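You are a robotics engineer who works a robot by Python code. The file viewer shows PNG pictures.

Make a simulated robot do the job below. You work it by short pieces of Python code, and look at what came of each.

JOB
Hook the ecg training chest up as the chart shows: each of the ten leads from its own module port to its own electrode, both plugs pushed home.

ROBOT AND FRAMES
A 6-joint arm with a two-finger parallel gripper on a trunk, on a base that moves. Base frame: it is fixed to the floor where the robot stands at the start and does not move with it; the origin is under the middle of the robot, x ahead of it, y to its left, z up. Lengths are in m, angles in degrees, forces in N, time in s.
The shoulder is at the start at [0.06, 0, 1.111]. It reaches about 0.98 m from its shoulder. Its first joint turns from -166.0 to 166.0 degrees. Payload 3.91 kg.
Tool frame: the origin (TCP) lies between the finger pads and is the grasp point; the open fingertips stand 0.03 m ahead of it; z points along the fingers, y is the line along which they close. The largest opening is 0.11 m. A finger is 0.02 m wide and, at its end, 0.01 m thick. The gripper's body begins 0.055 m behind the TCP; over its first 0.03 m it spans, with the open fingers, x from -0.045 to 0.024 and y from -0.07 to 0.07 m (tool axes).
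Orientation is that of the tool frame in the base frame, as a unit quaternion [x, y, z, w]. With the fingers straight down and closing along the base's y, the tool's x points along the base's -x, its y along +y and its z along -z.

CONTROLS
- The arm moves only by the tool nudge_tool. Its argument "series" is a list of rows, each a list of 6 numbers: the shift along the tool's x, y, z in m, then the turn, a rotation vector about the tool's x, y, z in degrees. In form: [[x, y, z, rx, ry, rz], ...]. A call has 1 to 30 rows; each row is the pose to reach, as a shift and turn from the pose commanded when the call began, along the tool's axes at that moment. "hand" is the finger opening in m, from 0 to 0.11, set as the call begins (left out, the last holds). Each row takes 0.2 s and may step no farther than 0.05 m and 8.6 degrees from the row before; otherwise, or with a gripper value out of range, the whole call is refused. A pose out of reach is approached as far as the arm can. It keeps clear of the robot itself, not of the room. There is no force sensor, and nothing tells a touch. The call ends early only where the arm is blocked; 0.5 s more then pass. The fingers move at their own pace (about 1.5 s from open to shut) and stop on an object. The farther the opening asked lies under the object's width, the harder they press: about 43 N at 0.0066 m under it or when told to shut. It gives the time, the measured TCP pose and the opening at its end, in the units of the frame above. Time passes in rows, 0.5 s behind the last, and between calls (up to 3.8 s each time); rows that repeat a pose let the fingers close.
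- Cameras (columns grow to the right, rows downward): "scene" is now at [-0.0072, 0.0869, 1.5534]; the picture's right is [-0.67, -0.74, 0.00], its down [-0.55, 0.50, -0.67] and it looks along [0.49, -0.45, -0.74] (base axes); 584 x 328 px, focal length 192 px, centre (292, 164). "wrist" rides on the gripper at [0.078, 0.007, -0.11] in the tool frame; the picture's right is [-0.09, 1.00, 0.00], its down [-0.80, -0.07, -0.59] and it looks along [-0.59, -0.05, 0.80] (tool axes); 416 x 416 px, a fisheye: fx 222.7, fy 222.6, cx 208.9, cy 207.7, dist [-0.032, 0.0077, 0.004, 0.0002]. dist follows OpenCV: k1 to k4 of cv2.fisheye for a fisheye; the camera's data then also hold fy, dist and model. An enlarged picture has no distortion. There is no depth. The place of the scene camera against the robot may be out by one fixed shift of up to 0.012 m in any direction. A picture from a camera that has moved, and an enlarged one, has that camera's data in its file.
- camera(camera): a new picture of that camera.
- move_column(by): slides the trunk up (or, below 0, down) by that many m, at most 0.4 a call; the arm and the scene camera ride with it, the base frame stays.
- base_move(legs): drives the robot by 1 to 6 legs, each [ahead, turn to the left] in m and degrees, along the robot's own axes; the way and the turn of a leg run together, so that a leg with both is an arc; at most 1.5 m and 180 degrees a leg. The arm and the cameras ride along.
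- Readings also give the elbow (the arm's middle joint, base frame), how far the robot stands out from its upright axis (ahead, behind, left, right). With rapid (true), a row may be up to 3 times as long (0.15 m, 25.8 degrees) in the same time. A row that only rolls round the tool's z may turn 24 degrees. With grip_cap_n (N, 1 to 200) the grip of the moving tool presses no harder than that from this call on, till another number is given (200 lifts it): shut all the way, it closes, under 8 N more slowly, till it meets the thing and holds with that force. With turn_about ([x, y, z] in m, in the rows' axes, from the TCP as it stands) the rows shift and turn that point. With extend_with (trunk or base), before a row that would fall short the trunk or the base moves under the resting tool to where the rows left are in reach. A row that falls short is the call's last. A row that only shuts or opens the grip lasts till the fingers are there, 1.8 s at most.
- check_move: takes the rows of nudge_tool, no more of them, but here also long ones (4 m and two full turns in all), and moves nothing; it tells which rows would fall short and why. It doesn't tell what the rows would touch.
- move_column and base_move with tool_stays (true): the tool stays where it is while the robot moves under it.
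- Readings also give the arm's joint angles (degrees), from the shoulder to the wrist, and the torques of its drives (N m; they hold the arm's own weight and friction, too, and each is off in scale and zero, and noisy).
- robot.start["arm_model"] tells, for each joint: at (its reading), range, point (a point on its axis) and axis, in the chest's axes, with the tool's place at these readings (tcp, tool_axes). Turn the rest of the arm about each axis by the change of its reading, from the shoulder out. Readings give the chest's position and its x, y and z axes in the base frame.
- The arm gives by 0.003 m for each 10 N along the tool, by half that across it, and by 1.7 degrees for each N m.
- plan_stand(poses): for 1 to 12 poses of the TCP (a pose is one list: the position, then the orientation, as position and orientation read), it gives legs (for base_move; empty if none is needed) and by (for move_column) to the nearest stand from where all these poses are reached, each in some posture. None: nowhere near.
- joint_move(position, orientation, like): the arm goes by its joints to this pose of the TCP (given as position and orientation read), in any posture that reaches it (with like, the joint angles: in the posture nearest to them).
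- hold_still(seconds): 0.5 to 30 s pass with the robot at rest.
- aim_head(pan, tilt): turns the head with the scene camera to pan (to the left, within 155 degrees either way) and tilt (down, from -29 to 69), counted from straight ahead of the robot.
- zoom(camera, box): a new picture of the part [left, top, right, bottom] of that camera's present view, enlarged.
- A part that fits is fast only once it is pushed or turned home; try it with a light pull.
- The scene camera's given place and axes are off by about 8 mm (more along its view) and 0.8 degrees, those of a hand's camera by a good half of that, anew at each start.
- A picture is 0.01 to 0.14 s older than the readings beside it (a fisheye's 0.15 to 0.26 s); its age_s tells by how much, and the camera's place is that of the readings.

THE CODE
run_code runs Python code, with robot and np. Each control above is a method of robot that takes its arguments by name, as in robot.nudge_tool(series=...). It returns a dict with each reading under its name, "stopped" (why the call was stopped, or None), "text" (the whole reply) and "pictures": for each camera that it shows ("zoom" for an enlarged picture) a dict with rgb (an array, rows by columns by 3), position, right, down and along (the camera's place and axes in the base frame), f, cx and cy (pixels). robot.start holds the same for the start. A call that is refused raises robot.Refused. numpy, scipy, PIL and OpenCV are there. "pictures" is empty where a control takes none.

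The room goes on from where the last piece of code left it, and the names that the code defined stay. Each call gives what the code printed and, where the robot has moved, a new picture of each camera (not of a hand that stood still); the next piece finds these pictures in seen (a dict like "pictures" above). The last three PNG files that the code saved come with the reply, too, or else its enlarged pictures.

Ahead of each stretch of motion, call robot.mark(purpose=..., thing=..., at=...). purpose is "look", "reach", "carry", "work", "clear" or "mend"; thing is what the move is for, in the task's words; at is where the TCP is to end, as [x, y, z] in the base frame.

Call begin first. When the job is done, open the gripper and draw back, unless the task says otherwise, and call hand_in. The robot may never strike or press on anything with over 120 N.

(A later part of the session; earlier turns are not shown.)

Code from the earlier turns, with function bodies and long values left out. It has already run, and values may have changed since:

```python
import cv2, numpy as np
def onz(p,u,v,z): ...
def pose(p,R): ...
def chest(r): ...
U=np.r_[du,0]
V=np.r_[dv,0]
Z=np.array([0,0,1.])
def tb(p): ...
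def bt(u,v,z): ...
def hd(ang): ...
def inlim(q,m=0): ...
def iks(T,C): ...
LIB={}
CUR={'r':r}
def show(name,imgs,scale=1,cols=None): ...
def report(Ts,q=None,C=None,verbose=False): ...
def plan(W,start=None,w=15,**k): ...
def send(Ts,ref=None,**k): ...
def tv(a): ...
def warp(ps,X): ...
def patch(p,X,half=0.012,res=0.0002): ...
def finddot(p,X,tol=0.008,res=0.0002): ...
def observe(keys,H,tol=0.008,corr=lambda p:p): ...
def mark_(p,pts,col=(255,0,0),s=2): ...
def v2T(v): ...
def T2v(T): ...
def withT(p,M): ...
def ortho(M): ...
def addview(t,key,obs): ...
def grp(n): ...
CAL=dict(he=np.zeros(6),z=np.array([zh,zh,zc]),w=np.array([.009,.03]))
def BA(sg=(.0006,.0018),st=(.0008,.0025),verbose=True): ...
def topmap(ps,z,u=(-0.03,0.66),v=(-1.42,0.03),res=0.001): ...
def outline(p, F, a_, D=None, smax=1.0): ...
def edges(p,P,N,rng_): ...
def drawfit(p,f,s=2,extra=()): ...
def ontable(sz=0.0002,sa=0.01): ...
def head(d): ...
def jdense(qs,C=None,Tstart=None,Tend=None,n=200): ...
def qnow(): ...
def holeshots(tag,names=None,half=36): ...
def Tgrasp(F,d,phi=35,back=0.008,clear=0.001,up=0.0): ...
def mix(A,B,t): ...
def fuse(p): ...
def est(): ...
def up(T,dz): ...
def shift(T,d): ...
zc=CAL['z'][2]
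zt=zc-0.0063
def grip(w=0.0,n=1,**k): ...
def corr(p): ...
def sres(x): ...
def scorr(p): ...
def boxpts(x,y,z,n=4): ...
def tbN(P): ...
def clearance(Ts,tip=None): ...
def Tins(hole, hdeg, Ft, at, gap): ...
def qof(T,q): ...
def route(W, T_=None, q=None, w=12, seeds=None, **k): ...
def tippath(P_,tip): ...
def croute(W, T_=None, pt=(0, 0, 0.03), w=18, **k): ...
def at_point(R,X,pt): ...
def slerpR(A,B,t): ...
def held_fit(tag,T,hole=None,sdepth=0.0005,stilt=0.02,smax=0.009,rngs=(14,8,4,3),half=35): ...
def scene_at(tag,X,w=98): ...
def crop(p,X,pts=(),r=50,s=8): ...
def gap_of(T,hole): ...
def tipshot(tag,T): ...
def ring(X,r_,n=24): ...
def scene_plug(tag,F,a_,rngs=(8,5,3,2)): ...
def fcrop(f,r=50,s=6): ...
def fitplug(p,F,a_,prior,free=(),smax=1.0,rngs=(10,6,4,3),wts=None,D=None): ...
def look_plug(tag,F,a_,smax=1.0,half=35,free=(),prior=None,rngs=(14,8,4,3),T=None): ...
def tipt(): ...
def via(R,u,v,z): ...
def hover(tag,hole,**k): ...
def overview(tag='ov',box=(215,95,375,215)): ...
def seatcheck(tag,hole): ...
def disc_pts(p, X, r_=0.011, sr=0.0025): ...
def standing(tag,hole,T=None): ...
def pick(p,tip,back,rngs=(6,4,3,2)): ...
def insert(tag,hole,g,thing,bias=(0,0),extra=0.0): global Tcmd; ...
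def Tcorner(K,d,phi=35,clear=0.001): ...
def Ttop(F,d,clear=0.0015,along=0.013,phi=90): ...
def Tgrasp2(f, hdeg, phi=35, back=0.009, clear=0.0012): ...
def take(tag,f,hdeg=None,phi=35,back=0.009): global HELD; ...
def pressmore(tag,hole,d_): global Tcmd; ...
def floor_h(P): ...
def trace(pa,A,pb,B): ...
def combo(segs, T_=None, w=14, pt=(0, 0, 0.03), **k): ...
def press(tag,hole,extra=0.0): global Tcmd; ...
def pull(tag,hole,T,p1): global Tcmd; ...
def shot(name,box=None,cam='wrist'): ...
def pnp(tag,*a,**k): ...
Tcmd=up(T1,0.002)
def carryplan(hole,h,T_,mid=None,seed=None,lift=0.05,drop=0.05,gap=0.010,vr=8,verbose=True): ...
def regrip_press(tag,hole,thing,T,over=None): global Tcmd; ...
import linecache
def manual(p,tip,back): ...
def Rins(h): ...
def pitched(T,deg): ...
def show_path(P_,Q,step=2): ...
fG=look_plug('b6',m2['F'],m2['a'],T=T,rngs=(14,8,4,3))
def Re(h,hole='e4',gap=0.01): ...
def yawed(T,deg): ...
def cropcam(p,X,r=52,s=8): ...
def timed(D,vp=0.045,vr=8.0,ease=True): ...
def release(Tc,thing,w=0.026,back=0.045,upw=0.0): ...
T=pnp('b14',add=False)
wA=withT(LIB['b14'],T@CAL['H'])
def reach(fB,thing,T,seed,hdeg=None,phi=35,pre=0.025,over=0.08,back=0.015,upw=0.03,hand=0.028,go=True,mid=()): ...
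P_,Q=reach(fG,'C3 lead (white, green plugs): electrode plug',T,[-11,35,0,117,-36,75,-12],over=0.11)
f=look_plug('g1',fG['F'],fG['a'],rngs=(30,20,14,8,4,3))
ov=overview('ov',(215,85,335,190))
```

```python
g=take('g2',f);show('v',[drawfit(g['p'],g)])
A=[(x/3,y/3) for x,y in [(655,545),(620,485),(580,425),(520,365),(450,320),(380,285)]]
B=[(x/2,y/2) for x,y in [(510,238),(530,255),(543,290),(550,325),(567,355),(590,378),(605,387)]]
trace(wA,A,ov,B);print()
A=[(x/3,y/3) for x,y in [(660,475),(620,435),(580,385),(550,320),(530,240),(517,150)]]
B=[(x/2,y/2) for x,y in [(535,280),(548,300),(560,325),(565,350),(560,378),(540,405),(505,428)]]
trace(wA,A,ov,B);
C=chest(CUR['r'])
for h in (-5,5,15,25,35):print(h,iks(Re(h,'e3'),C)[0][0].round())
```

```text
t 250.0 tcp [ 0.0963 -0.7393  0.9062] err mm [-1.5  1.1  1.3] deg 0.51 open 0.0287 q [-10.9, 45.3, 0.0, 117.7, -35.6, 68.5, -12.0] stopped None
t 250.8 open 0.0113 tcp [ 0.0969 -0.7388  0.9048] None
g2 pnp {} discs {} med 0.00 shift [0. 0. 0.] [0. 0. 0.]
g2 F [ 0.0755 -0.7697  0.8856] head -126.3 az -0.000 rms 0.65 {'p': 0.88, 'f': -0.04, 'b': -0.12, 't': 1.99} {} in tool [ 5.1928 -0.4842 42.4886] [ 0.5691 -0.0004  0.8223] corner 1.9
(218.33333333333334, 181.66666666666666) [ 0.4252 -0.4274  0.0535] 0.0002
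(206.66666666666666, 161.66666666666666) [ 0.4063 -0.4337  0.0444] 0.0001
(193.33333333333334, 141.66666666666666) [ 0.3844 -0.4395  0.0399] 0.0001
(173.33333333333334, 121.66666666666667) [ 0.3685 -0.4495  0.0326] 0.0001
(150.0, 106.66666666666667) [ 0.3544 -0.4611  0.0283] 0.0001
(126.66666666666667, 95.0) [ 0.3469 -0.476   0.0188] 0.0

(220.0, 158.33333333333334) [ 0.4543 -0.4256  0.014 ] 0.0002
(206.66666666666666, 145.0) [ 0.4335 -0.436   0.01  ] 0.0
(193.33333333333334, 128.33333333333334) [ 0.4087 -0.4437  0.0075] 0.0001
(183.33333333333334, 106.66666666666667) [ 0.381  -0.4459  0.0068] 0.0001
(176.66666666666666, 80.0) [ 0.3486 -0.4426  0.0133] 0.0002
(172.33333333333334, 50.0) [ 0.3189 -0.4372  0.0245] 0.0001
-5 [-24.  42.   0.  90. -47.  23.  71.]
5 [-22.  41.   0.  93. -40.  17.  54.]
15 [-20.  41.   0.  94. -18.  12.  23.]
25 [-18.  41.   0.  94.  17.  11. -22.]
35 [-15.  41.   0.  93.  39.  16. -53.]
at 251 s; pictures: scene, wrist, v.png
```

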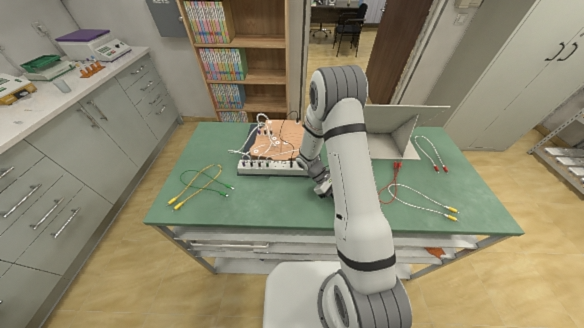

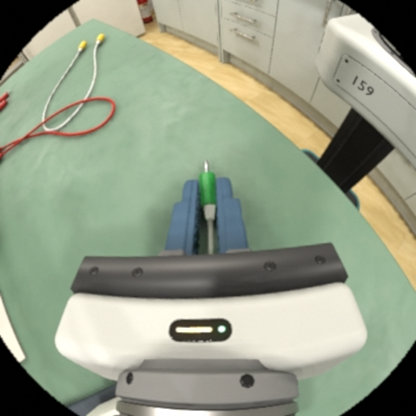

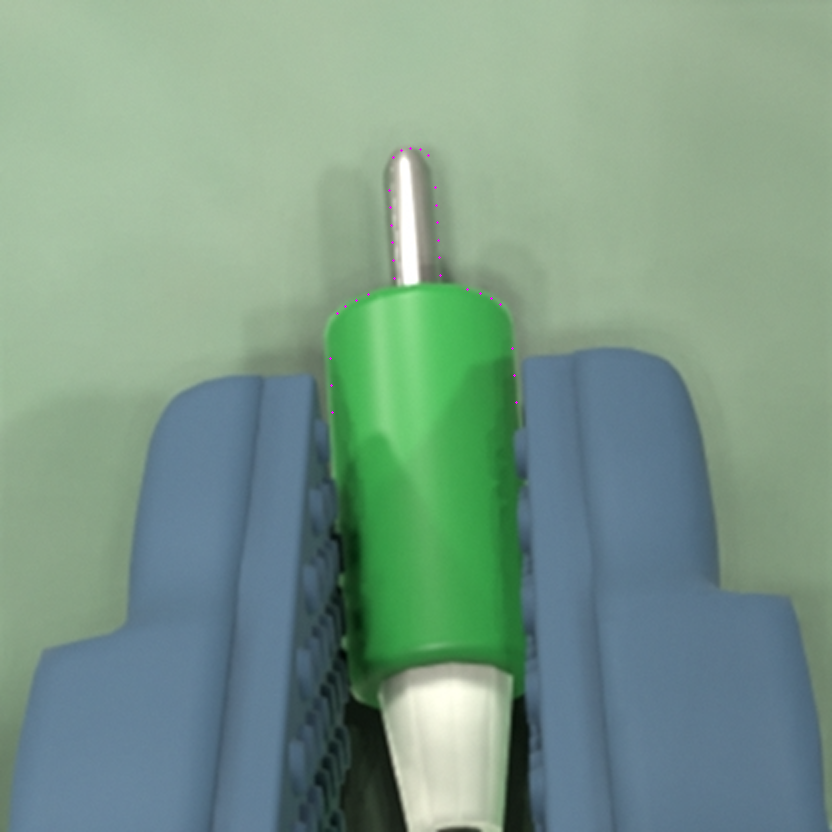

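```python
T_=est();Th=Re(0,'e3',0.011)
R1=pitched(yawed(T_,15),-25);R2=pitched(yawed(T_,20),-55);R3=pose([0,0,0],slerpR(R2,Th,0.6))
W=[up(shift(T_,0.015*hd(55)),0.04),via(R1,0.19,-0.56,1.22),via(R2,0.33,-0.43,1.20),via(R3,0.41,-0.445,1.08),up(Th,0.04),Th]
P_,T_=croute(W,T_,w=20,vp=0.042);Q=report(P_);print(clearance(P_,tipt()));assert Q[:,3].min()>25
robot.mark(purpose='carry',thing='C3 lead (white, green plugs): plug to chest electrode 3',at=Th[:3,3].tolist())
send(P_,T_);g=hover('g3','e3');ov=overview('ov',(215,85,335,190));
```

```text
27 rows; lim ok True ikerr 0.0000 maxstep [ 2  5  0  8 12  8 20] end [-23  42   0  92 -44  20  63]
{'body': (40, 0), 'shell': (71, 0), 'cam': (55, 26), 'wrist': (62, 0), 'tip': (11, 26)}
t 256.5 tcp [ 0.4036 -0.4541  0.9888] err mm [-0.   0.8 -0.9] deg 0.53 open 0.0113 q [-23.1, 41.5, 0.0, 91.9, -43.9, 19.3, 62.8] stopped None
g3 pnp {'eL': 0.5, 'e1': 0.7} discs {'eL': 36, 'e1': 35, 'e2': 20, 'e3': 17, 'e5': 19, 'e6': 25} med 0.48 shift [-0.4  0.1 -0.4] [0.03 0.   0.09]
g3 in tool [ 5.3193 -0.3626 42.5083] [0.5737 0.0068 0.819 ] was [ 5.1928 -0.4842 42.4886] rms 0.45 {'p': 0.02, 'f': 0.11, 'b': 0.07, 't': -0.44}
   tip - hole mm (u,v,z) [ 0.55  1.36 11.06] lean deg (u,v) [-0.2  0.8]
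at 257 s; pictures: scene, wrist, v.png, v2.png
```

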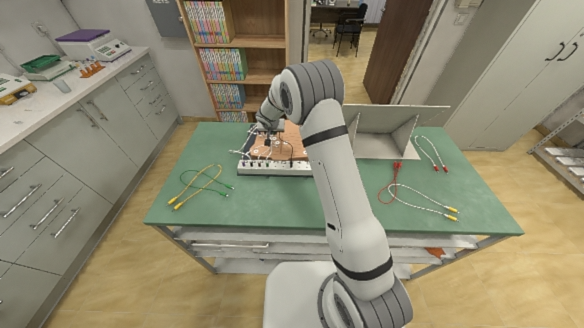

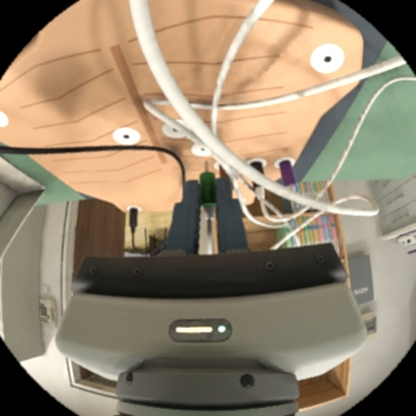

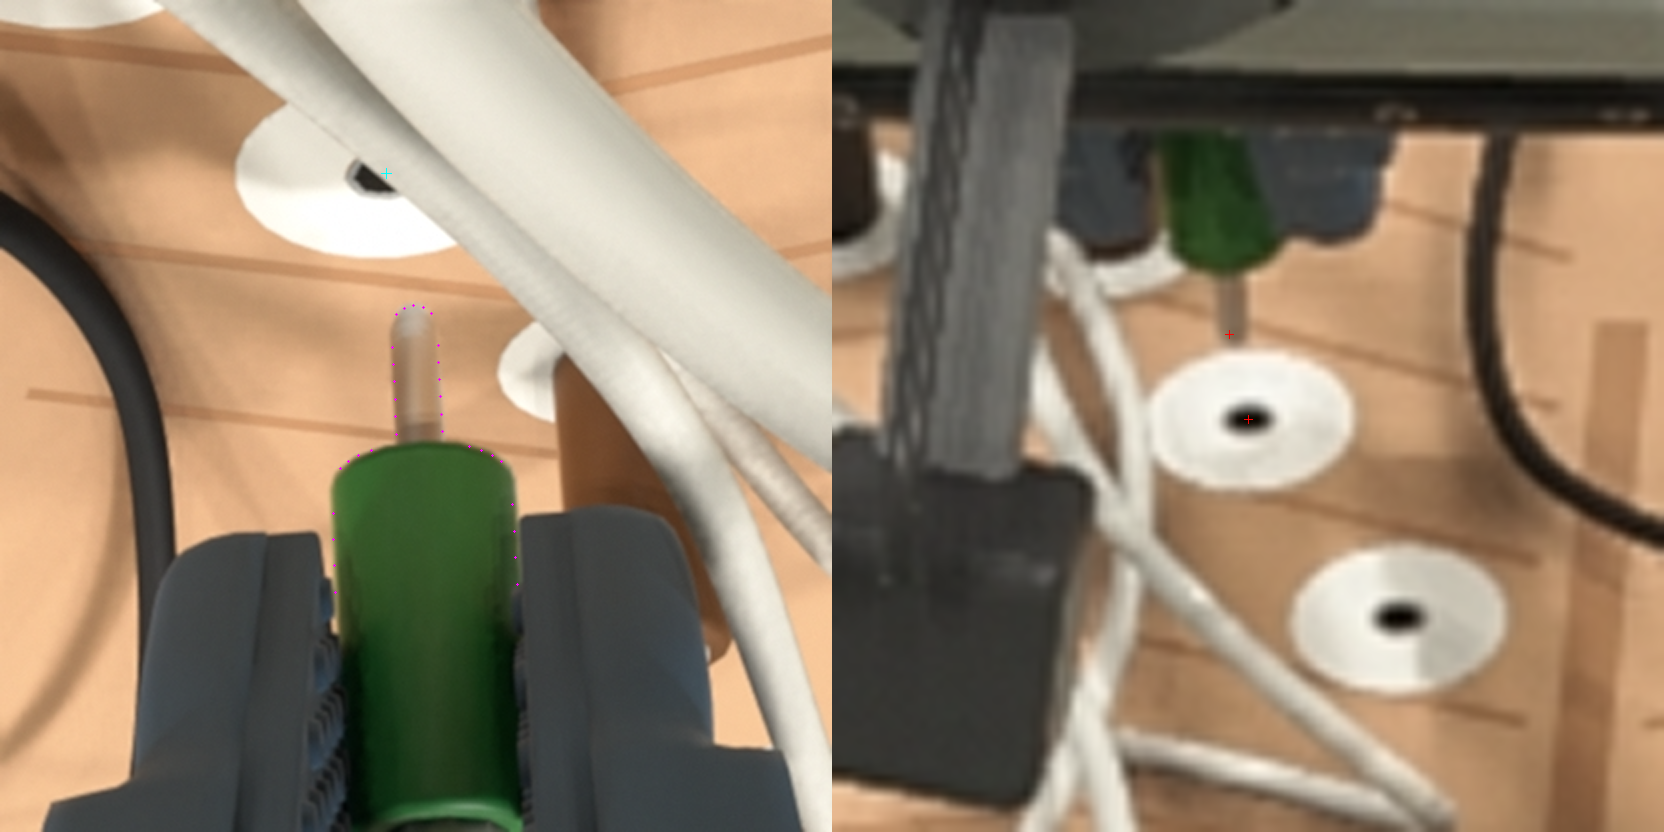

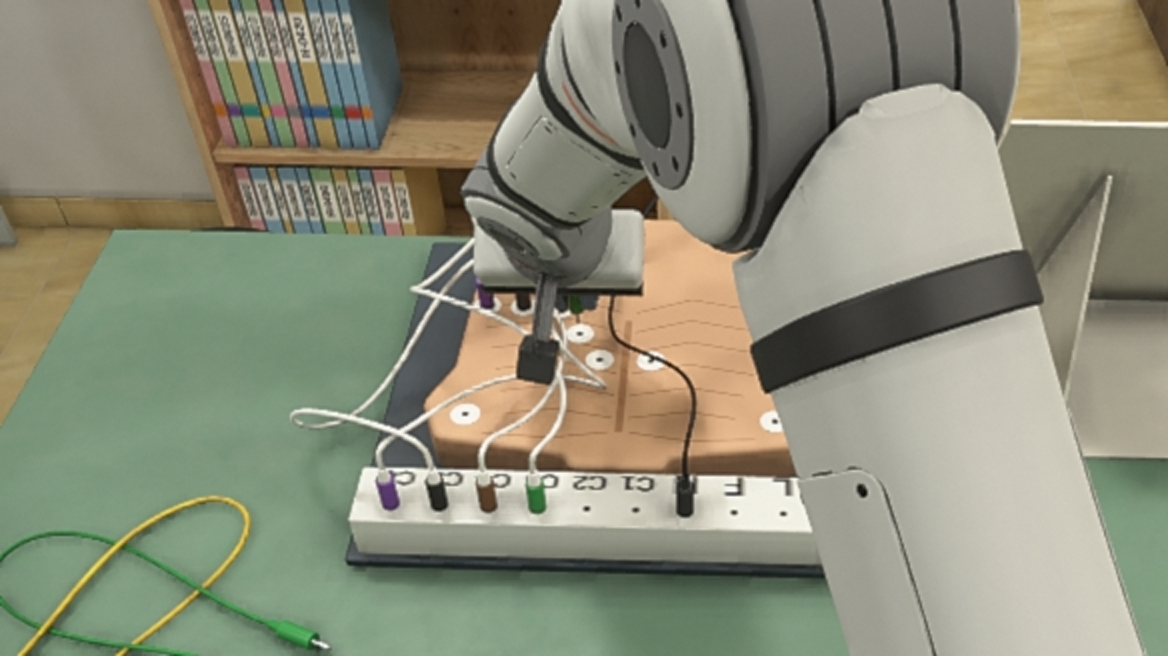

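```python
T=insert('g4','e3',g,'C3 lead (white, green plugs): plug in chest electrode 3')
```

```text
t 257.9 tcp [ 0.4018 -0.4553  0.9747] err mm [-1.9  0.3  3. ] deg 0.41 open 0.0113 q [-23.1, 42.6, 0.0, 92.7, -48.8, 17.6, 67.9] stopped None
g4a pnp {'eL': 0.7, 'e1': 0.7} discs {'eL': 36, 'e1': 36, 'e2': 22, 'e3': 14, 'e4': 12, 'e5': 27, 'e6': 23} med 0.59 shift [-1.  -0.4 -1.6] [ 0.01 -0.15  0.04]
   short of cmd mm [-0.9 -0.2  4.8] front - hole [-0.64 -0.22 11.84] tq [2.24, -19.16, 0.21, -4.71, -0.18, 0.51, -0.09]
t 259.2 tcp [ 0.4034 -0.4555  0.9649] err mm [-0.3  0.1 17.5] deg 1.61 open 0.0113 q [-23.2, 43.8, 0.0, 93.2, -56.8, 16.3, 76.1] stopped None
g4b pnp {'eL': 0.5, 'e1': 0.7} discs {'eL': 36, 'e1': 36, 'e2': 16, 'e3': 16, 'e5': 28, 'e6': 25} med 0.52 shift [ 0.9 -1.   0.1] [0.06 0.23 0.04]
   short of cmd mm [-1.3 -0.1 16.8] front - hole [-0.45 -0.13 -0.06] tq [0.13, -3.7, 0.1, 6.0, 1.09, 0.78, -0.13]
t 259.9 tcp [ 0.4038 -0.4556  0.9654] err mm [ 0.1 -0.1 -1.9] deg 0.43 open 0.0113 q [-23.0, 43.2, 0.0, 93.1, -50.7, 16.9, 69.8] stopped None
g4c pnp {'eL': 0.9, 'e1': 0.9} discs {'eL': 36, 'e1': 36, 'e2': 13, 'e3': 14, 'e5': 26, 'e6': 23} med 0.48 shift [ 0.5 -0.7  0.1] [ 0.13 -0.41  0.03]
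   short of cmd mm [-0.9 -0.2 -2.8] front - hole [-0.54 -0.16 -0.2 ] tq [2.6, -23.6, 0.09, -5.62, -0.32, 1.09, -0.04]
at 260 s; pictures: scene, wrist, v.png
```

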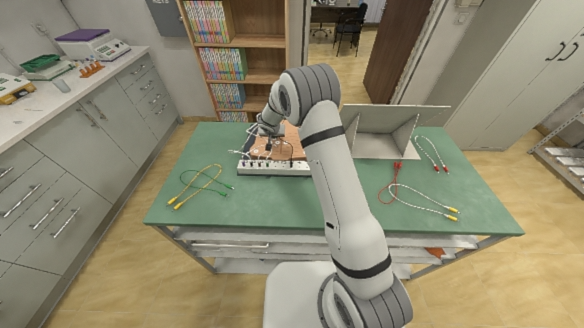

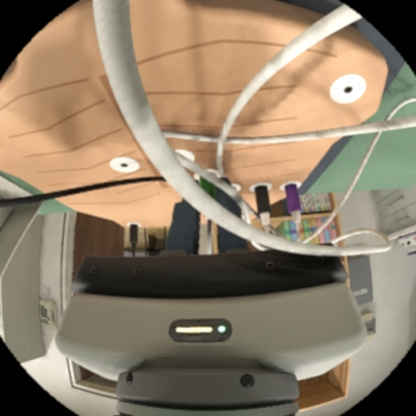

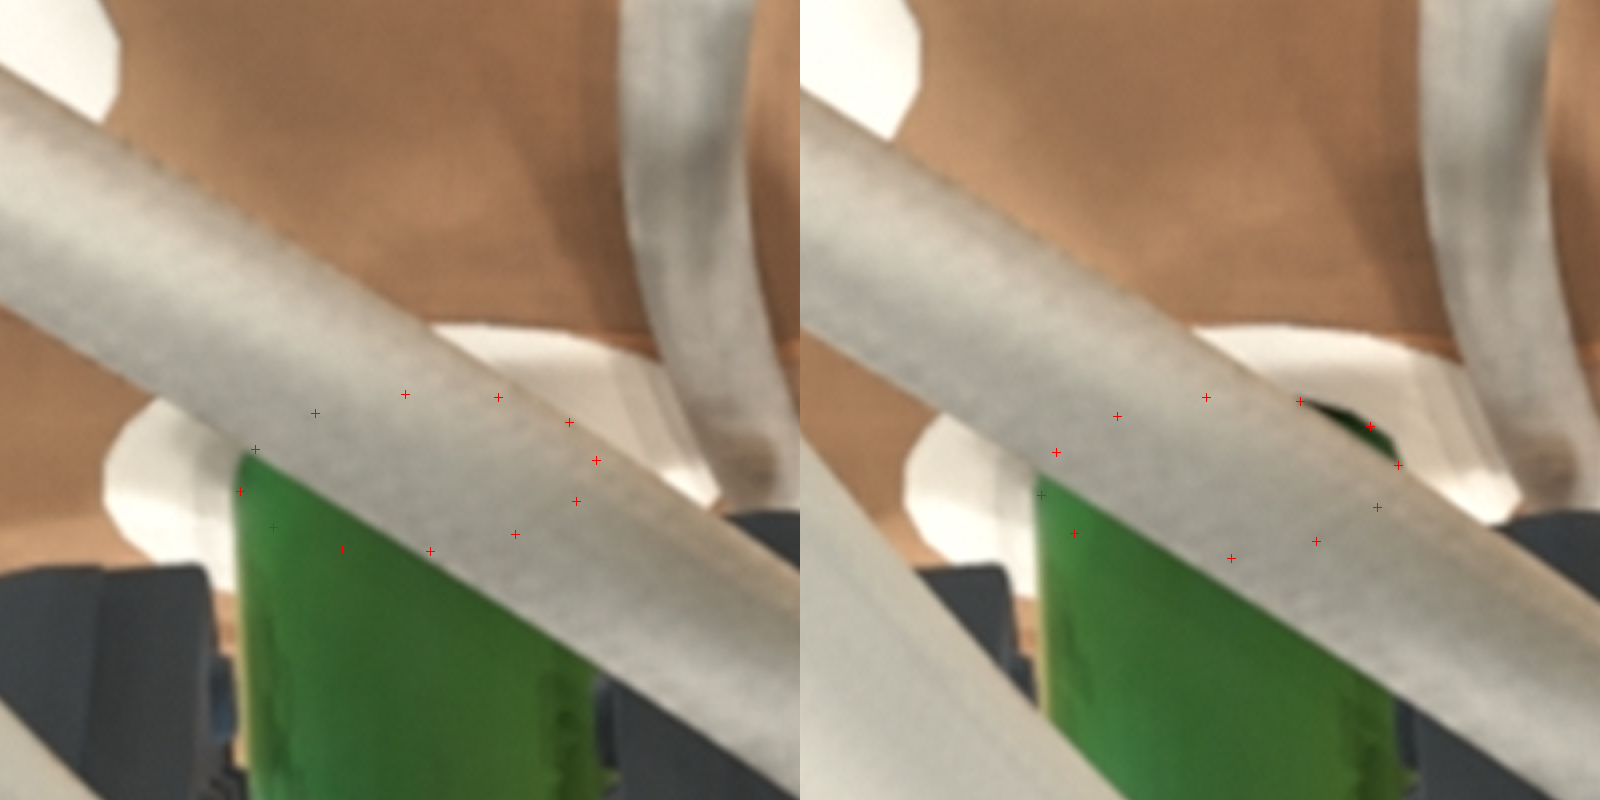

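```python
Tr=release(Tcmd,'C3 lead: electrode plug',w=0.02,back=0.06,upw=0.005)
T=pnp('g5',add=False)
fs=[standing('g5',h_,T) for h_ in ('e3','e4')]
show('v',[drawfit(x['p'],x) for x in fs])
pR=scene_at('pR',bt(0.24,-1.03,zt));show('v2',[pR],2.5)
```

```text
t 261.4 tcp [ 0.3657 -0.4564  1.0226] err mm [-3.7 -0.3  1.1] deg 0.28 open 0.0204 q [-24.7, 34.7, 0.0, 98.7, -46.0, 20.4, 66.1] stopped None
g5 pnp {'eL': 0.5, 'eR': 0.3, 'e1': 0.6, 'e2': 0.6} discs {'eL': 36, 'eR': 36, 'e1': 31, 'e2': 30, 'e3': 22, 'e4': 22, 'e5': 17, 'e6': 20} med 0.52 shift [ 0.7 -1.4  1.4] [ 0.02 -0.11  0.04]
e3 front mm [-0.11 -0.11 -0.03] rear z 25.31 lean [0.2 0.5]
e4 front mm [-0.01 -0.15  0.23] rear z 24.97 lean [0.  0.1]
at 261 s; pictures: scene, wrist, v.png, v2.png
```

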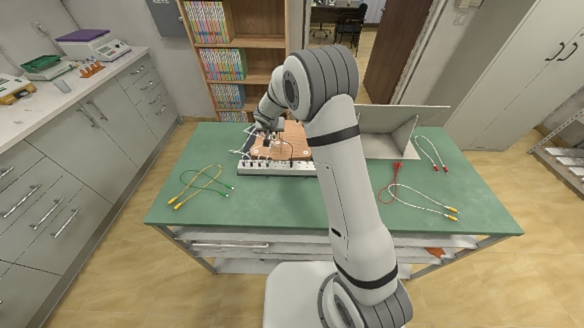

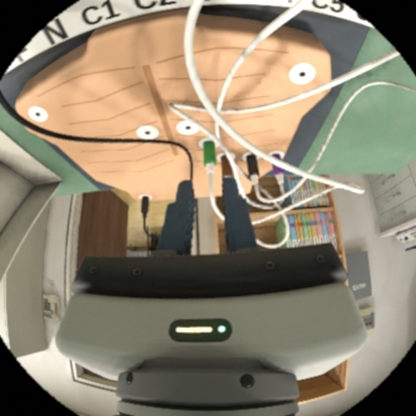

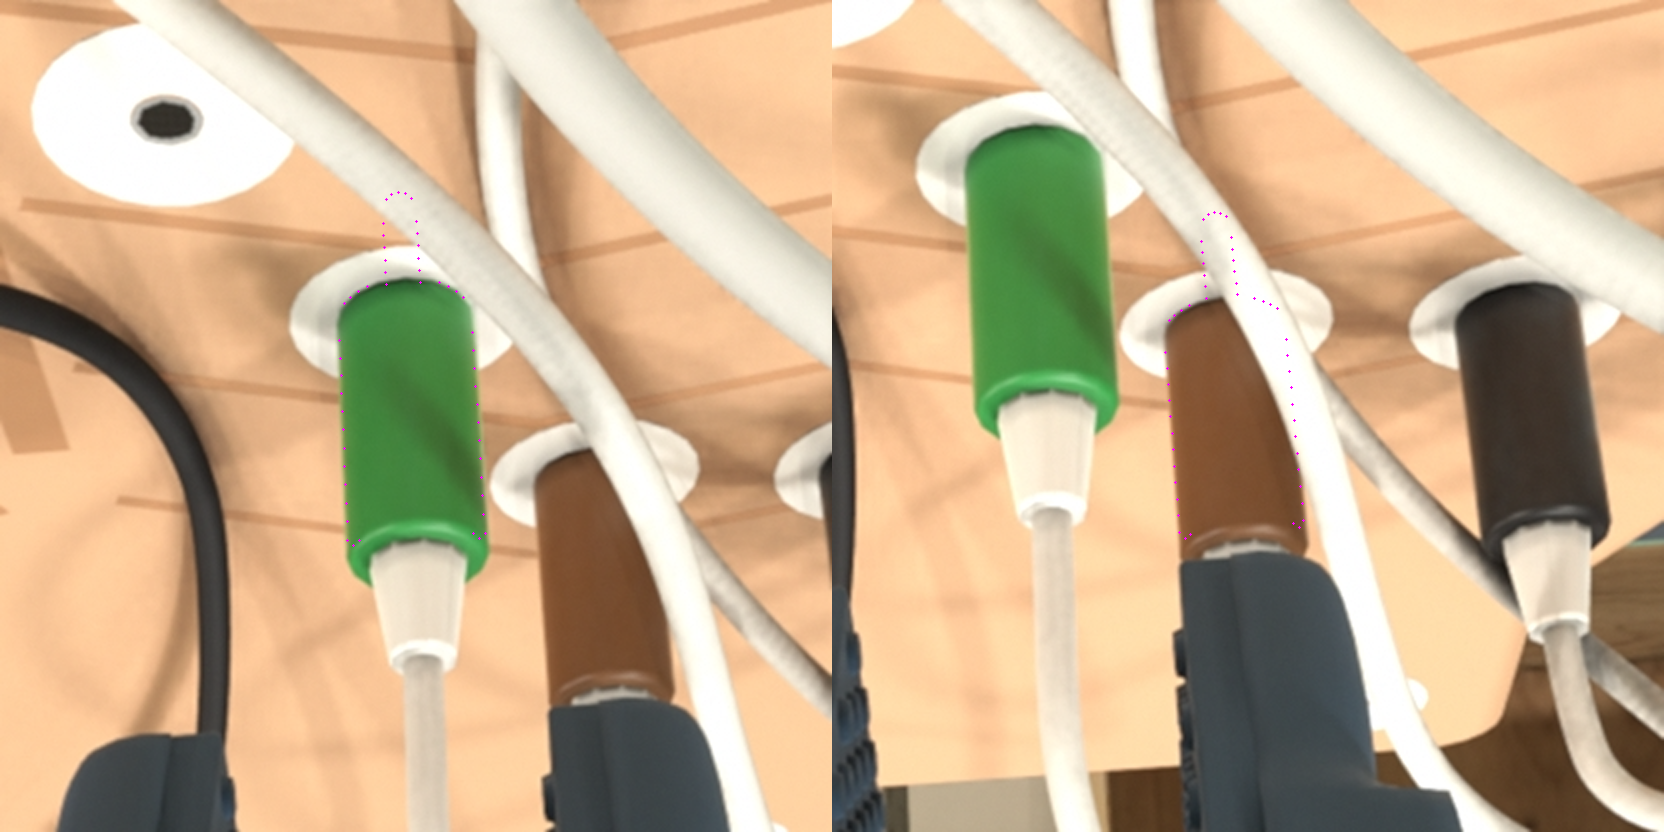

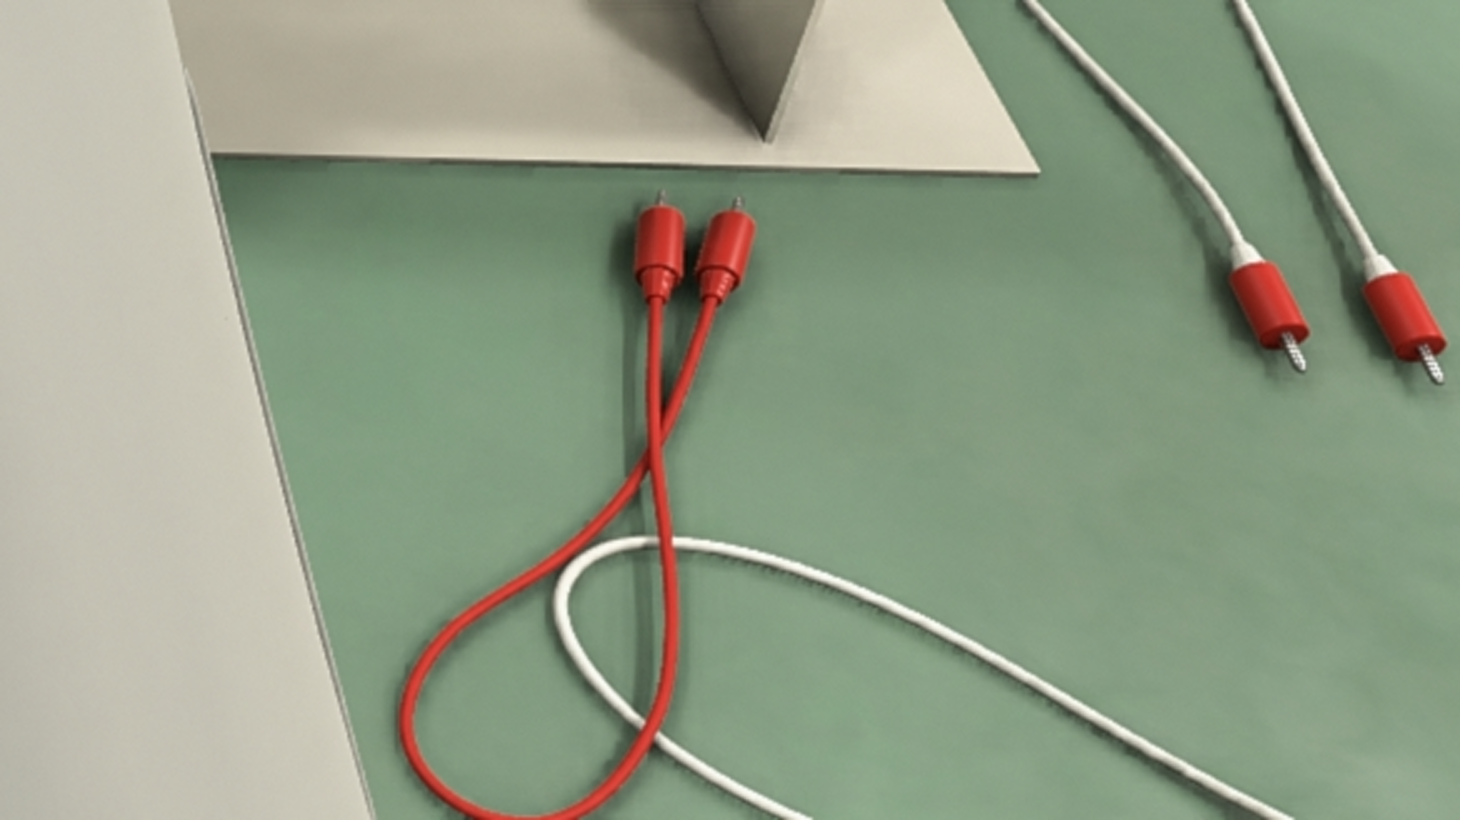

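```python
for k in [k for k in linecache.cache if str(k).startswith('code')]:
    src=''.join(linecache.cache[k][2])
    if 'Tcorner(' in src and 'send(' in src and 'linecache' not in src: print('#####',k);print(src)
s=2.5
r1=pick(pR,(661/s,191/s),(658/s,272/s));r2=pick(pR,(739/s,197/s),(719/s,274/s))
for f in (r1,r2):print(tb(f['F']),head(f['a']),f['rms'],iks(Tgrasp2(f,head(f['a'])),C)[0][0].round())
for px in [(655,305),(654,340),(654,400),(712,305),(700,340),(678,400)]:print(px,tb(onz(pR,px[0]/s,px[1]/s,zt+0.005)))
im=drawfit(pR,r1,s=5);im2=drawfit(pR,r2,s=5);show('v',[im[300:800,1150:1650],im2[300:800,1150:1650]],1.5)
```

```text
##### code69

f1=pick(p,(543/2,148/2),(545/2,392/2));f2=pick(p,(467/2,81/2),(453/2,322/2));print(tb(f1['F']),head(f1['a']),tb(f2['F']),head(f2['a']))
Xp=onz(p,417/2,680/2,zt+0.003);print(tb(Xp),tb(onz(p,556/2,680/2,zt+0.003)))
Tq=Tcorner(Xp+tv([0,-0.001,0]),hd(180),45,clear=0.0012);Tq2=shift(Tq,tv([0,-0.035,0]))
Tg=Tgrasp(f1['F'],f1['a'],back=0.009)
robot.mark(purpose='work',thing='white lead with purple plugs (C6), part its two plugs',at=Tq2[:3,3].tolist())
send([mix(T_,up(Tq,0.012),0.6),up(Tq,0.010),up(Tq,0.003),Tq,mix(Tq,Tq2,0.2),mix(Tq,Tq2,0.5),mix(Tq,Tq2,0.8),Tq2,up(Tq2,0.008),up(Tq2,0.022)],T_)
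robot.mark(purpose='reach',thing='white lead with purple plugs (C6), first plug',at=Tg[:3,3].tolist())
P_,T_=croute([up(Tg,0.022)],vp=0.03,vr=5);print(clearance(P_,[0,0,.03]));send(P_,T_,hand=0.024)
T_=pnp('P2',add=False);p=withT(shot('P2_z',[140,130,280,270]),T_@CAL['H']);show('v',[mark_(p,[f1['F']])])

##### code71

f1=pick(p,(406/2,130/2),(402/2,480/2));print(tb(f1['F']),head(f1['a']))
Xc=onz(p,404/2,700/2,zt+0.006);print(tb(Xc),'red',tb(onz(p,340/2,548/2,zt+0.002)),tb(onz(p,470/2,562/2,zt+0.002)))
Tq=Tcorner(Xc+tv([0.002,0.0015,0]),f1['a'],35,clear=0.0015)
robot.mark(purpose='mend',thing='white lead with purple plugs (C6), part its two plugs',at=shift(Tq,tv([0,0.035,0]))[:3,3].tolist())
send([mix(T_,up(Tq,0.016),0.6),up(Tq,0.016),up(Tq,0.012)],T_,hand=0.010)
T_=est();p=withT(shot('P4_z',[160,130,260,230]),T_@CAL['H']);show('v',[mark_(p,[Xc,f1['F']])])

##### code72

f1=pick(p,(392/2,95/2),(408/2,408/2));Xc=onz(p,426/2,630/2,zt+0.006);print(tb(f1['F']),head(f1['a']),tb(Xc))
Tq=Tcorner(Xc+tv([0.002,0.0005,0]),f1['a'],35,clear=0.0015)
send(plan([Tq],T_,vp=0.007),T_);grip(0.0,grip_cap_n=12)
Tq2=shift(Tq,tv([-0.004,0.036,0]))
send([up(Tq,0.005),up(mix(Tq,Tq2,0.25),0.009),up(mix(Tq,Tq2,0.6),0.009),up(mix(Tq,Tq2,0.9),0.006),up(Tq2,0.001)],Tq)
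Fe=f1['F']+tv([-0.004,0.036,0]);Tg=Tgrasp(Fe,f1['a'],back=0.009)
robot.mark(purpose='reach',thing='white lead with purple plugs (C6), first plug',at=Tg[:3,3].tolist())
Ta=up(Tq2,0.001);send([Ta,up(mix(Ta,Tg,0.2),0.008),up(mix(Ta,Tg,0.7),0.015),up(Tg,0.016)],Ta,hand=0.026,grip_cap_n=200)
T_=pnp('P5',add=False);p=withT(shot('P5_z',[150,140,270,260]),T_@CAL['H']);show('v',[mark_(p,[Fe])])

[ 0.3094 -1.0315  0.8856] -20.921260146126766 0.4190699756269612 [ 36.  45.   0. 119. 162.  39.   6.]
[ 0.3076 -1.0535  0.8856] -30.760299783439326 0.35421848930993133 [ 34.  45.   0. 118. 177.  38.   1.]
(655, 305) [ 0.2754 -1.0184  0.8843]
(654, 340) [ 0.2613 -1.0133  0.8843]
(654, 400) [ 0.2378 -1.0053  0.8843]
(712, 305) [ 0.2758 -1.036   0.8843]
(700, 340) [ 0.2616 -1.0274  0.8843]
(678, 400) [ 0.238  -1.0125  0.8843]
at 261 s; pictures: v.png
```

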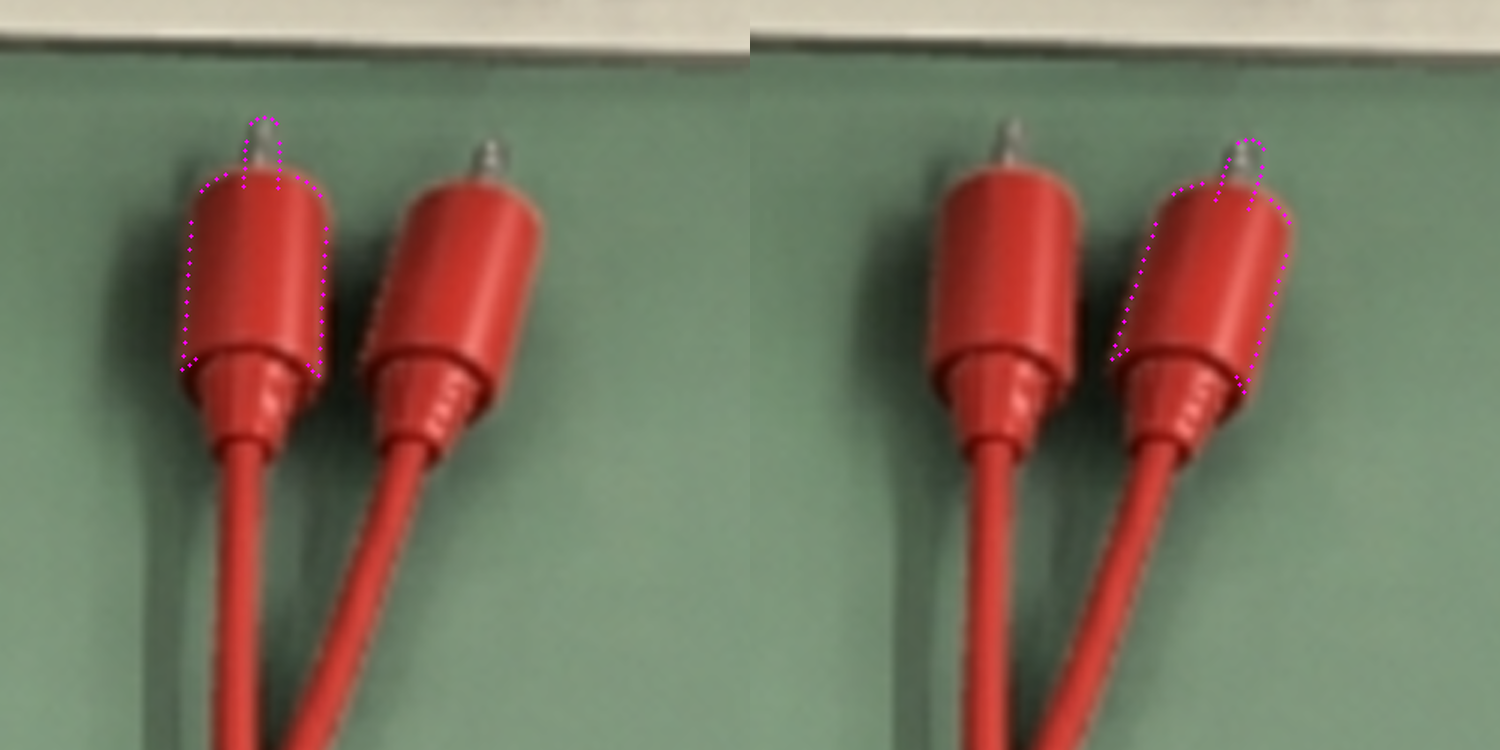

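```python
print([j['range'] for j in robot.start['arm_model']['joints']] if 'joints' in robot.start['arm_model'] else robot.start['arm_model'].keys())
C=chest(CUR['r'])
Xc=r1['F']-0.044*r1['a']
for hh in (-21,-15,-8,0):
    for phi in (35,45):
        Tq=Tcorner(Xc,hd(hh),phi,clear=0.0015);print(hh,phi,[x.round().tolist() for x in iks(Tq,C)[0]])
for hh in (-10,0,10):print('g',hh,[x.round().tolist() for x in iks(Tgrasp(r1['F']+tv([-0.008,0.036,0]),hd(hh)),C)[0]])
for h in (-30,-15,0,15,30,45):
    Ti=Re(h,'eR');print('eR',h,[x.round().tolist() for x in iks(Ti,C)[0]],clearance([up(Ti,-0.024)]))
for h in (-75,-60,-45,-30,0):
    Ti=Re(h,'R');print('R',h,[x.round().tolist() for x in iks(Ti,C)[0]],clearance([up(Ti,-0.024)]))
```

```text
dict_keys(['at', 'range', 'point', 'axis', 'slides', 'tcp', 'tool_axes'])
-21 35 [[38.0, 43.0, 0.0, 123.0, 162.0, 43.0, 5.0], [38.0, 43.0, 0.0, 123.0, -18.0, -43.0, -175.0]]
-21 45 [[37.0, 41.0, 0.0, 120.0, 157.0, 26.0, 11.0], [37.0, 41.0, 0.0, 120.0, -23.0, -26.0, -169.0]]
-15 35 [[40.0, 44.0, 0.0, 122.0, 151.0, 43.0, 8.0], [40.0, 44.0, 0.0, 122.0, -29.0, -43.0, -172.0]]
-15 45 [[39.0, 41.0, 0.0, 119.0, 144.0, 27.0, 17.0], [39.0, 41.0, 0.0, 119.0, -36.0, -27.0, -163.0]]
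-8 35 [[43.0, 44.0, 0.0, 120.0, 139.0, 43.0, 12.0], [43.0, 44.0, 0.0, 120.0, -41.0, -43.0, -168.0]]
-8 45 [[41.0, 42.0, 0.0, 117.0, 130.0, 29.0, 23.0], [41.0, 42.0, 0.0, 117.0, -50.0, -29.0, -157.0]]
0 35 [[45.0, 45.0, 0.0, 117.0, 125.0, 44.0, 17.0], [45.0, 45.0, 0.0, 117.0, -55.0, -44.0, -163.0]]
0 45 [[43.0, 43.0, 0.0, 115.0, 115.0, 31.0, 30.0], [43.0, 43.0, 0.0, 115.0, -65.0, -31.0, -150.0]]
g -10 [[38.0, 44.0, 0.0, 121.0, 147.0, 43.0, 10.0], [38.0, 44.0, 0.0, 121.0, -33.0, -43.0, -170.0]]
g 0 [[42.0, 45.0, 0.0, 118.0, 129.0, 43.0, 16.0], [42.0, 45.0, 0.0, 118.0, -51.0, -43.0, -164.0]]
g 10 [[45.0, 47.0, 0.0, 113.0, 111.0, 45.0, 23.0], [45.0, 47.0, 0.0, 113.0, -69.0, -45.0, -157.0]]
eR -30 [[-18.0, 31.0, 0.0, 113.0, -68.0, 28.0, 109.0], [-18.0, 31.0, 0.0, 113.0, 112.0, -28.0, -71.0]] {'body': (69, 0), 'shell': (67, 0), 'cam': (107, 0), 'wrist': (103, 0)}
eR -15 [[-15.0, 29.0, 0.0, 118.0, -81.0, 18.0, 107.0], [-15.0, 29.0, 0.0, 118.0, 99.0, -18.0, -73.0]] {'body': (69, 0), 'shell': (58, 0), 'cam': (109, 0), 'wrist': (88, 0)}
eR 0 [[-11.0, 27.0, 0.0, 120.0, -105.0, 7.0, 115.0], [-11.0, 27.0, 0.0, 120.0, 75.0, -7.0, -65.0]] {'body': (47, 0), 'shell': (54, 0), 'cam': (109, 0), 'wrist': (103, 0)}
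eR 15 [[-6.0, 27.0, 0.0, 120.0, 120.0, 5.0, -126.0], [-6.0, 27.0, 0.0, 120.0, -60.0, -5.0, 54.0]] {'body': (69, 0), 'shell': (91, 0), 'cam': (109, 0), 'wrist': (103, 0)}
eR 30 [[-2.0, 28.0, 0.0, 119.0, 85.0, 15.0, -108.0], [-2.0, 28.0, 0.0, 119.0, -95.0, -15.0, 72.0]] {'body': (69, 0), 'shell': (91, 0), 'cam': (109, 0), 'wrist': (103, 0)}
eR 45 [[2.0, 30.0, 0.0, 115.0, 71.0, 26.0, -109.0], [2.0, 30.0, 0.0, 115.0, -109.0, -26.0, 71.0]] {'body': (69, 0), 'shell': (91, 0), 'cam': (109, 0), 'wrist': (108, 0)}
R -75 [[-21.0, 31.0, 0.0, 113.0, -46.0, 52.0, 132.0], [-21.0, 31.0, 0.0, 113.0, 134.0, -52.0, -48.0]] {'body': (57, 0), 'shell': (54, 0), 'cam': (68, 0), 'wrist': (114, 0)}
R -60 [[-21.0, 28.0, 0.0, 119.0, -56.0, 43.0, 128.0], [-21.0, 28.0, 0.0, 119.0, 124.0, -43.0, -52.0]] {'body': (42, 0), 'shell': (54, 0), 'cam': (109, 0), 'wrist': (119, 0)}
R -45 [[-20.0, 25.0, 0.0, 126.0, -68.0, 35.0, 126.0], [-20.0, 25.0, 0.0, 126.0, 112.0, -35.0, -54.0]] {'body': (32, 0), 'shell': (61, 0), 'cam': (109, 0), 'wrist': (150, 0)}
R -30 [[-17.0, 22.0, 0.0, 131.0, -85.0, 26.0, 127.0], [-17.0, 22.0, 0.0, 131.0, 95.0, -26.0, -53.0]] {'body': (77, 0), 'shell': (110, 0), 'cam': (109, 0), 'wrist': (150, 0)}
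R 0 [[-8.0, 19.0, 0.0, 137.0, -152.0, 11.0, 160.0], [-8.0, 19.0, 0.0, 137.0, 28.0, -11.0, -20.0]] {'body': (108, 0), 'shell': (139, 0), 'cam': (109, 0), 'wrist': (150, 0)}
at 261 s; pictures: none, as the robot has not moved
```

```python
print(robot.start['arm_model']['range'])
Tq=Tcorner(Xc,hd(-16),35,clear=0.0015);Tpre=up(Tq,0.016)
Ta=at_point(T[:3,:3],bt(0.30,-0.50,1.045),[0,0,0.03])
P_,T_=combo([('c',[Ta]),('j',up(shift(Tpre,tv([-0.04,0.0,0])),0.11),np.array([40,35,0,120,151,43,8.])),('c',[up(Tpre,0.02),Tpre])],T,w=20);Q=report(P_);print(clearance(P_,[0,0,0.03]))
for T1,q in list(zip(P_,Q))[::2]:print(tb((T1@[0,0,0.03,1])[:3]),np.round([T1[:3,2]@x for x in (U,V,Z)],2),q.round())
```

```text
[[-164.0, 164.0], [-84.0, 118.0], [0.0, 0.0], [2.0, 147.0], [-164.0, 164.0], [-115.0, 115.0], [-172.0, 172.0]]
32 rows; lim ok True ikerr 0.0000 maxstep [ 4  7  0  7 14  3  7] end [ 40  41   0 123 152  41   9]
{'body': (37, 31), 'shell': (68, 31), 'cam': (130, 0), 'wrist': (75, 31), 'tip': (25, 31)}
[ 0.3668 -0.4659  1.0065] [ 0.57  0.   -0.82] [-24.  32.   0. 103. -48.  20.  68.]
[ 0.3012 -0.5097  1.0428] [ 0.55 -0.01 -0.83] [-23.  20.   0. 115. -45.  20.  68.]
[ 0.2934 -0.5522  1.0419] [ 0.46 -0.03 -0.89] [-18.  19.   0. 115. -27.  24.  62.]
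[ 0.2881 -0.5935  1.0394] [ 0.37 -0.01 -0.93] [-12.  18.   0. 114. -13.  27.  58.]
[ 0.2829 -0.6347  1.0369] [ 0.3   0.04 -0.95] [ -6.  18.   0. 114.  -0.  30.  55.]
[ 0.2776 -0.676   1.0345] [ 0.27  0.11 -0.96] [  2.  18.   0. 114.  12.  33.  54.]
[ 0.2724 -0.7173  1.032 ] [ 0.27  0.19 -0.94] [  9.  19.   0. 114.  23.  35.  52.]
[ 0.2672 -0.7584  1.0295] [ 0.32  0.26 -0.91] [ 17.  19.   0. 116.  34.  36.  51.]
[ 0.262  -0.7994  1.0271] [ 0.4   0.3  -0.87] [ 24.  19.   0. 117.  46.  36.  49.]
[ 0.2568 -0.8401  1.0246] [ 0.5   0.3  -0.81] [ 30.  20.   0. 120.  59.  36.  46.]
[ 0.2517 -0.8805  1.0222] [ 0.61  0.26 -0.75] [ 35.  21.   0. 122.  73.  35.  43.]
[ 0.2466 -0.9206  1.0198] [ 0.7   0.16 -0.69] [ 40.  21.   0. 125.  89.  34.  38.]
[ 0.2416 -0.9602  1.0174] [ 0.77  0.02 -0.64] [ 42.  22.   0. 127. 107.  33.  32.]
[ 0.2367 -0.9995  1.0149] [ 0.79 -0.14 -0.59] [ 43.  23.   0. 129. 128.  32.  25.]
[ 0.2622 -1.0175  0.9502] [ 0.79 -0.23 -0.57] [ 41.  34.   0. 126. 148.  37.  13.]
[ 0.2743 -1.0175  0.9053] [ 0.79 -0.23 -0.57] [ 40.  41.   0. 123. 152.  41.   9.]
at 261 s; pictures: none, as the robot has not moved
```

```python
robot.mark(purpose='reach',thing='R lead (red): part its two plugs',at=Tq[:3,3].tolist())
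send(P_,T_,hand=0.009)
T=pnp('r1',add=False);p=withT(shot('r1_z',[155,125,275,245]),T@CAL['H']);show('v',[mark_(p,[Xc,r1['F'],r2['F'],(T@[-0.0095,0,0.029,1])[:3]-0.016*Z],s=3)])
```

```text
t 267.9 tcp [ 0.2517 -1.008   0.9357] err mm [ 1.8  2.7 -0.2] deg 0.40 open 0.0088 q [39.2, 39.2, 0.0, 123.5, 150.9, 39.2, 10.1] stopped None
t 268.7 tcp [ 0.2527 -1.0099  0.9217] err mm [2.1 0.8 0.5] deg 0.40 open 0.0088 q [39.4, 41.3, 0.0, 122.9, 151.6, 40.7, 9.0] stopped None
r1 pnp {} discs {} med 0.00 shift [0. 0. 0.] [0. 0. 0.]
at 269 s; pictures: scene, wrist, v.png
```

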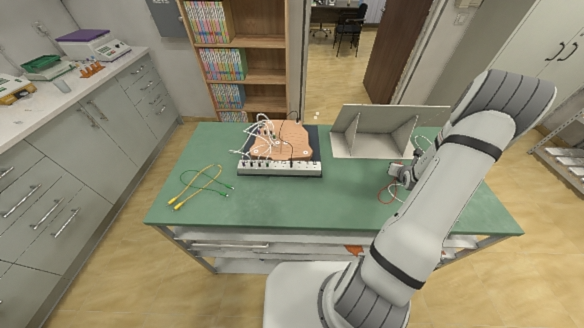

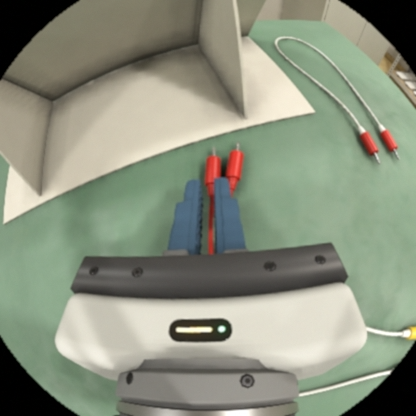

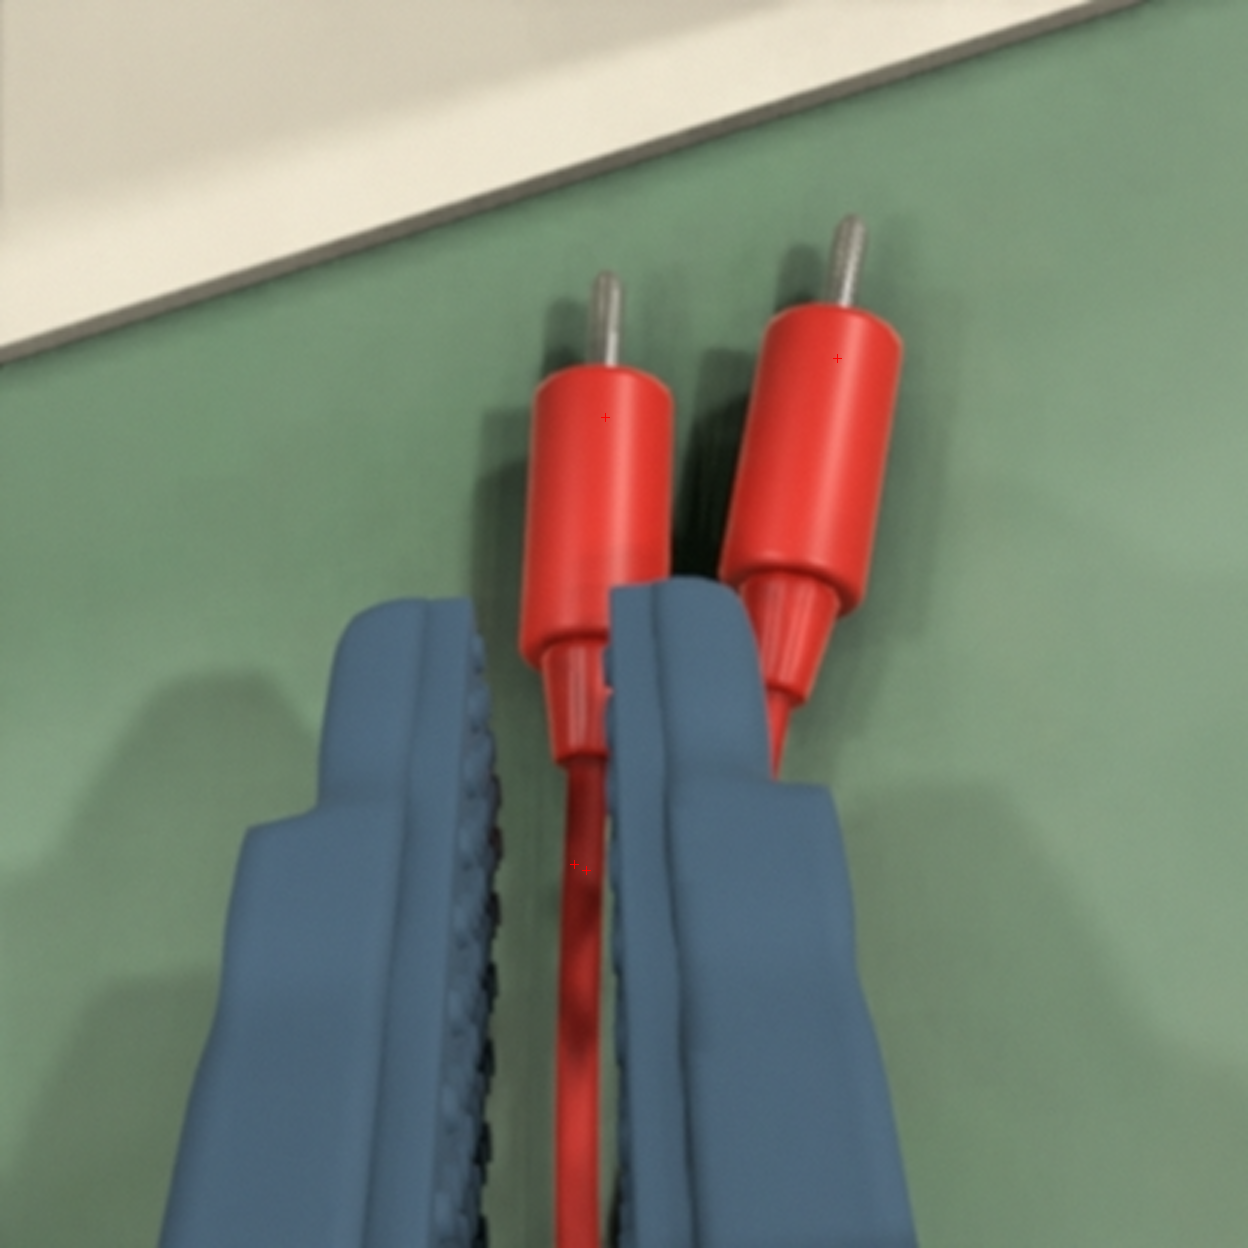

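```python
Xc=onz(p,583/3,865/3,zc)
Tq=Tcorner(Xc+0.0014*hd(74),hd(-16),35,clear=0.002)
send(plan([Tq],T,vp=0.007),T);grip(0.0,grip_cap_n=12)
Xn=Xc+tv([-0.004,0.036,0]);Tq2=Tcorner(Xn,hd(-4),35,clear=0.003)
robot.mark(purpose='work',thing='R lead (red): part its two plugs',at=Tq2[:3,3].tolist())
send([up(Tq,0.005),up(mix(Tq,Tq2,0.25),0.008),up(mix(Tq,Tq2,0.6),0.008),up(mix(Tq,Tq2,0.9),0.005),Tq2],Tq)
Fe=Xn+0.044*hd(-9);Tg=Tgrasp(Fe,hd(-9),back=0.009)
robot.mark(purpose='reach',thing='R lead (red): electrode plug',at=Tg[:3,3].tolist())
send([Tq2,up(mix(Tq2,Tg,0.15),0.008),up(mix(Tq2,Tg,0.7),0.016),up(mix(Tq2,Tg,0.98),0.018),up(Tg,0.018)],Tq2,hand=0.026,grip_cap_n=200)
T=pnp('r2',add=False);p=withT(shot('r2_z',[150,125,290,265]),T@CAL['H']);show('v',[mark_(p,[Fe],s=3)])
```

```text
t 269.8 tcp [ 0.2514 -1.0093  0.9083] err mm [-0.2 -0.   2.6] deg 0.23 open 0.0088 q [39.3, 43.3, 0.0, 122.9, 153.4, 42.3, 7.5] stopped None
t 270.6 open 0.0017 tcp [ 0.2514 -1.0093  0.9079] None
t 272.1 tcp [ 0.2467 -0.9787  0.9083] err mm [ 0.1 -0.3  1.6] deg 0.41 open 0.0029 q [40.3, 42.8, 0.0, 124.0, 138.3, 44.3, 10.9] stopped None
t 274.0 tcp [ 0.2731 -0.9809  0.9234] err mm [-0.2  0.1  0.7] deg 0.47 open 0.0258 q [36.9, 41.4, 0.0, 121.8, 146.0, 40.1, 11.7] stopped None
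r2 pnp {} discs {} med 0.00 shift [0. 0. 0.] [0. 0. 0.]
at 274 s; pictures: scene, wrist, v.png
```

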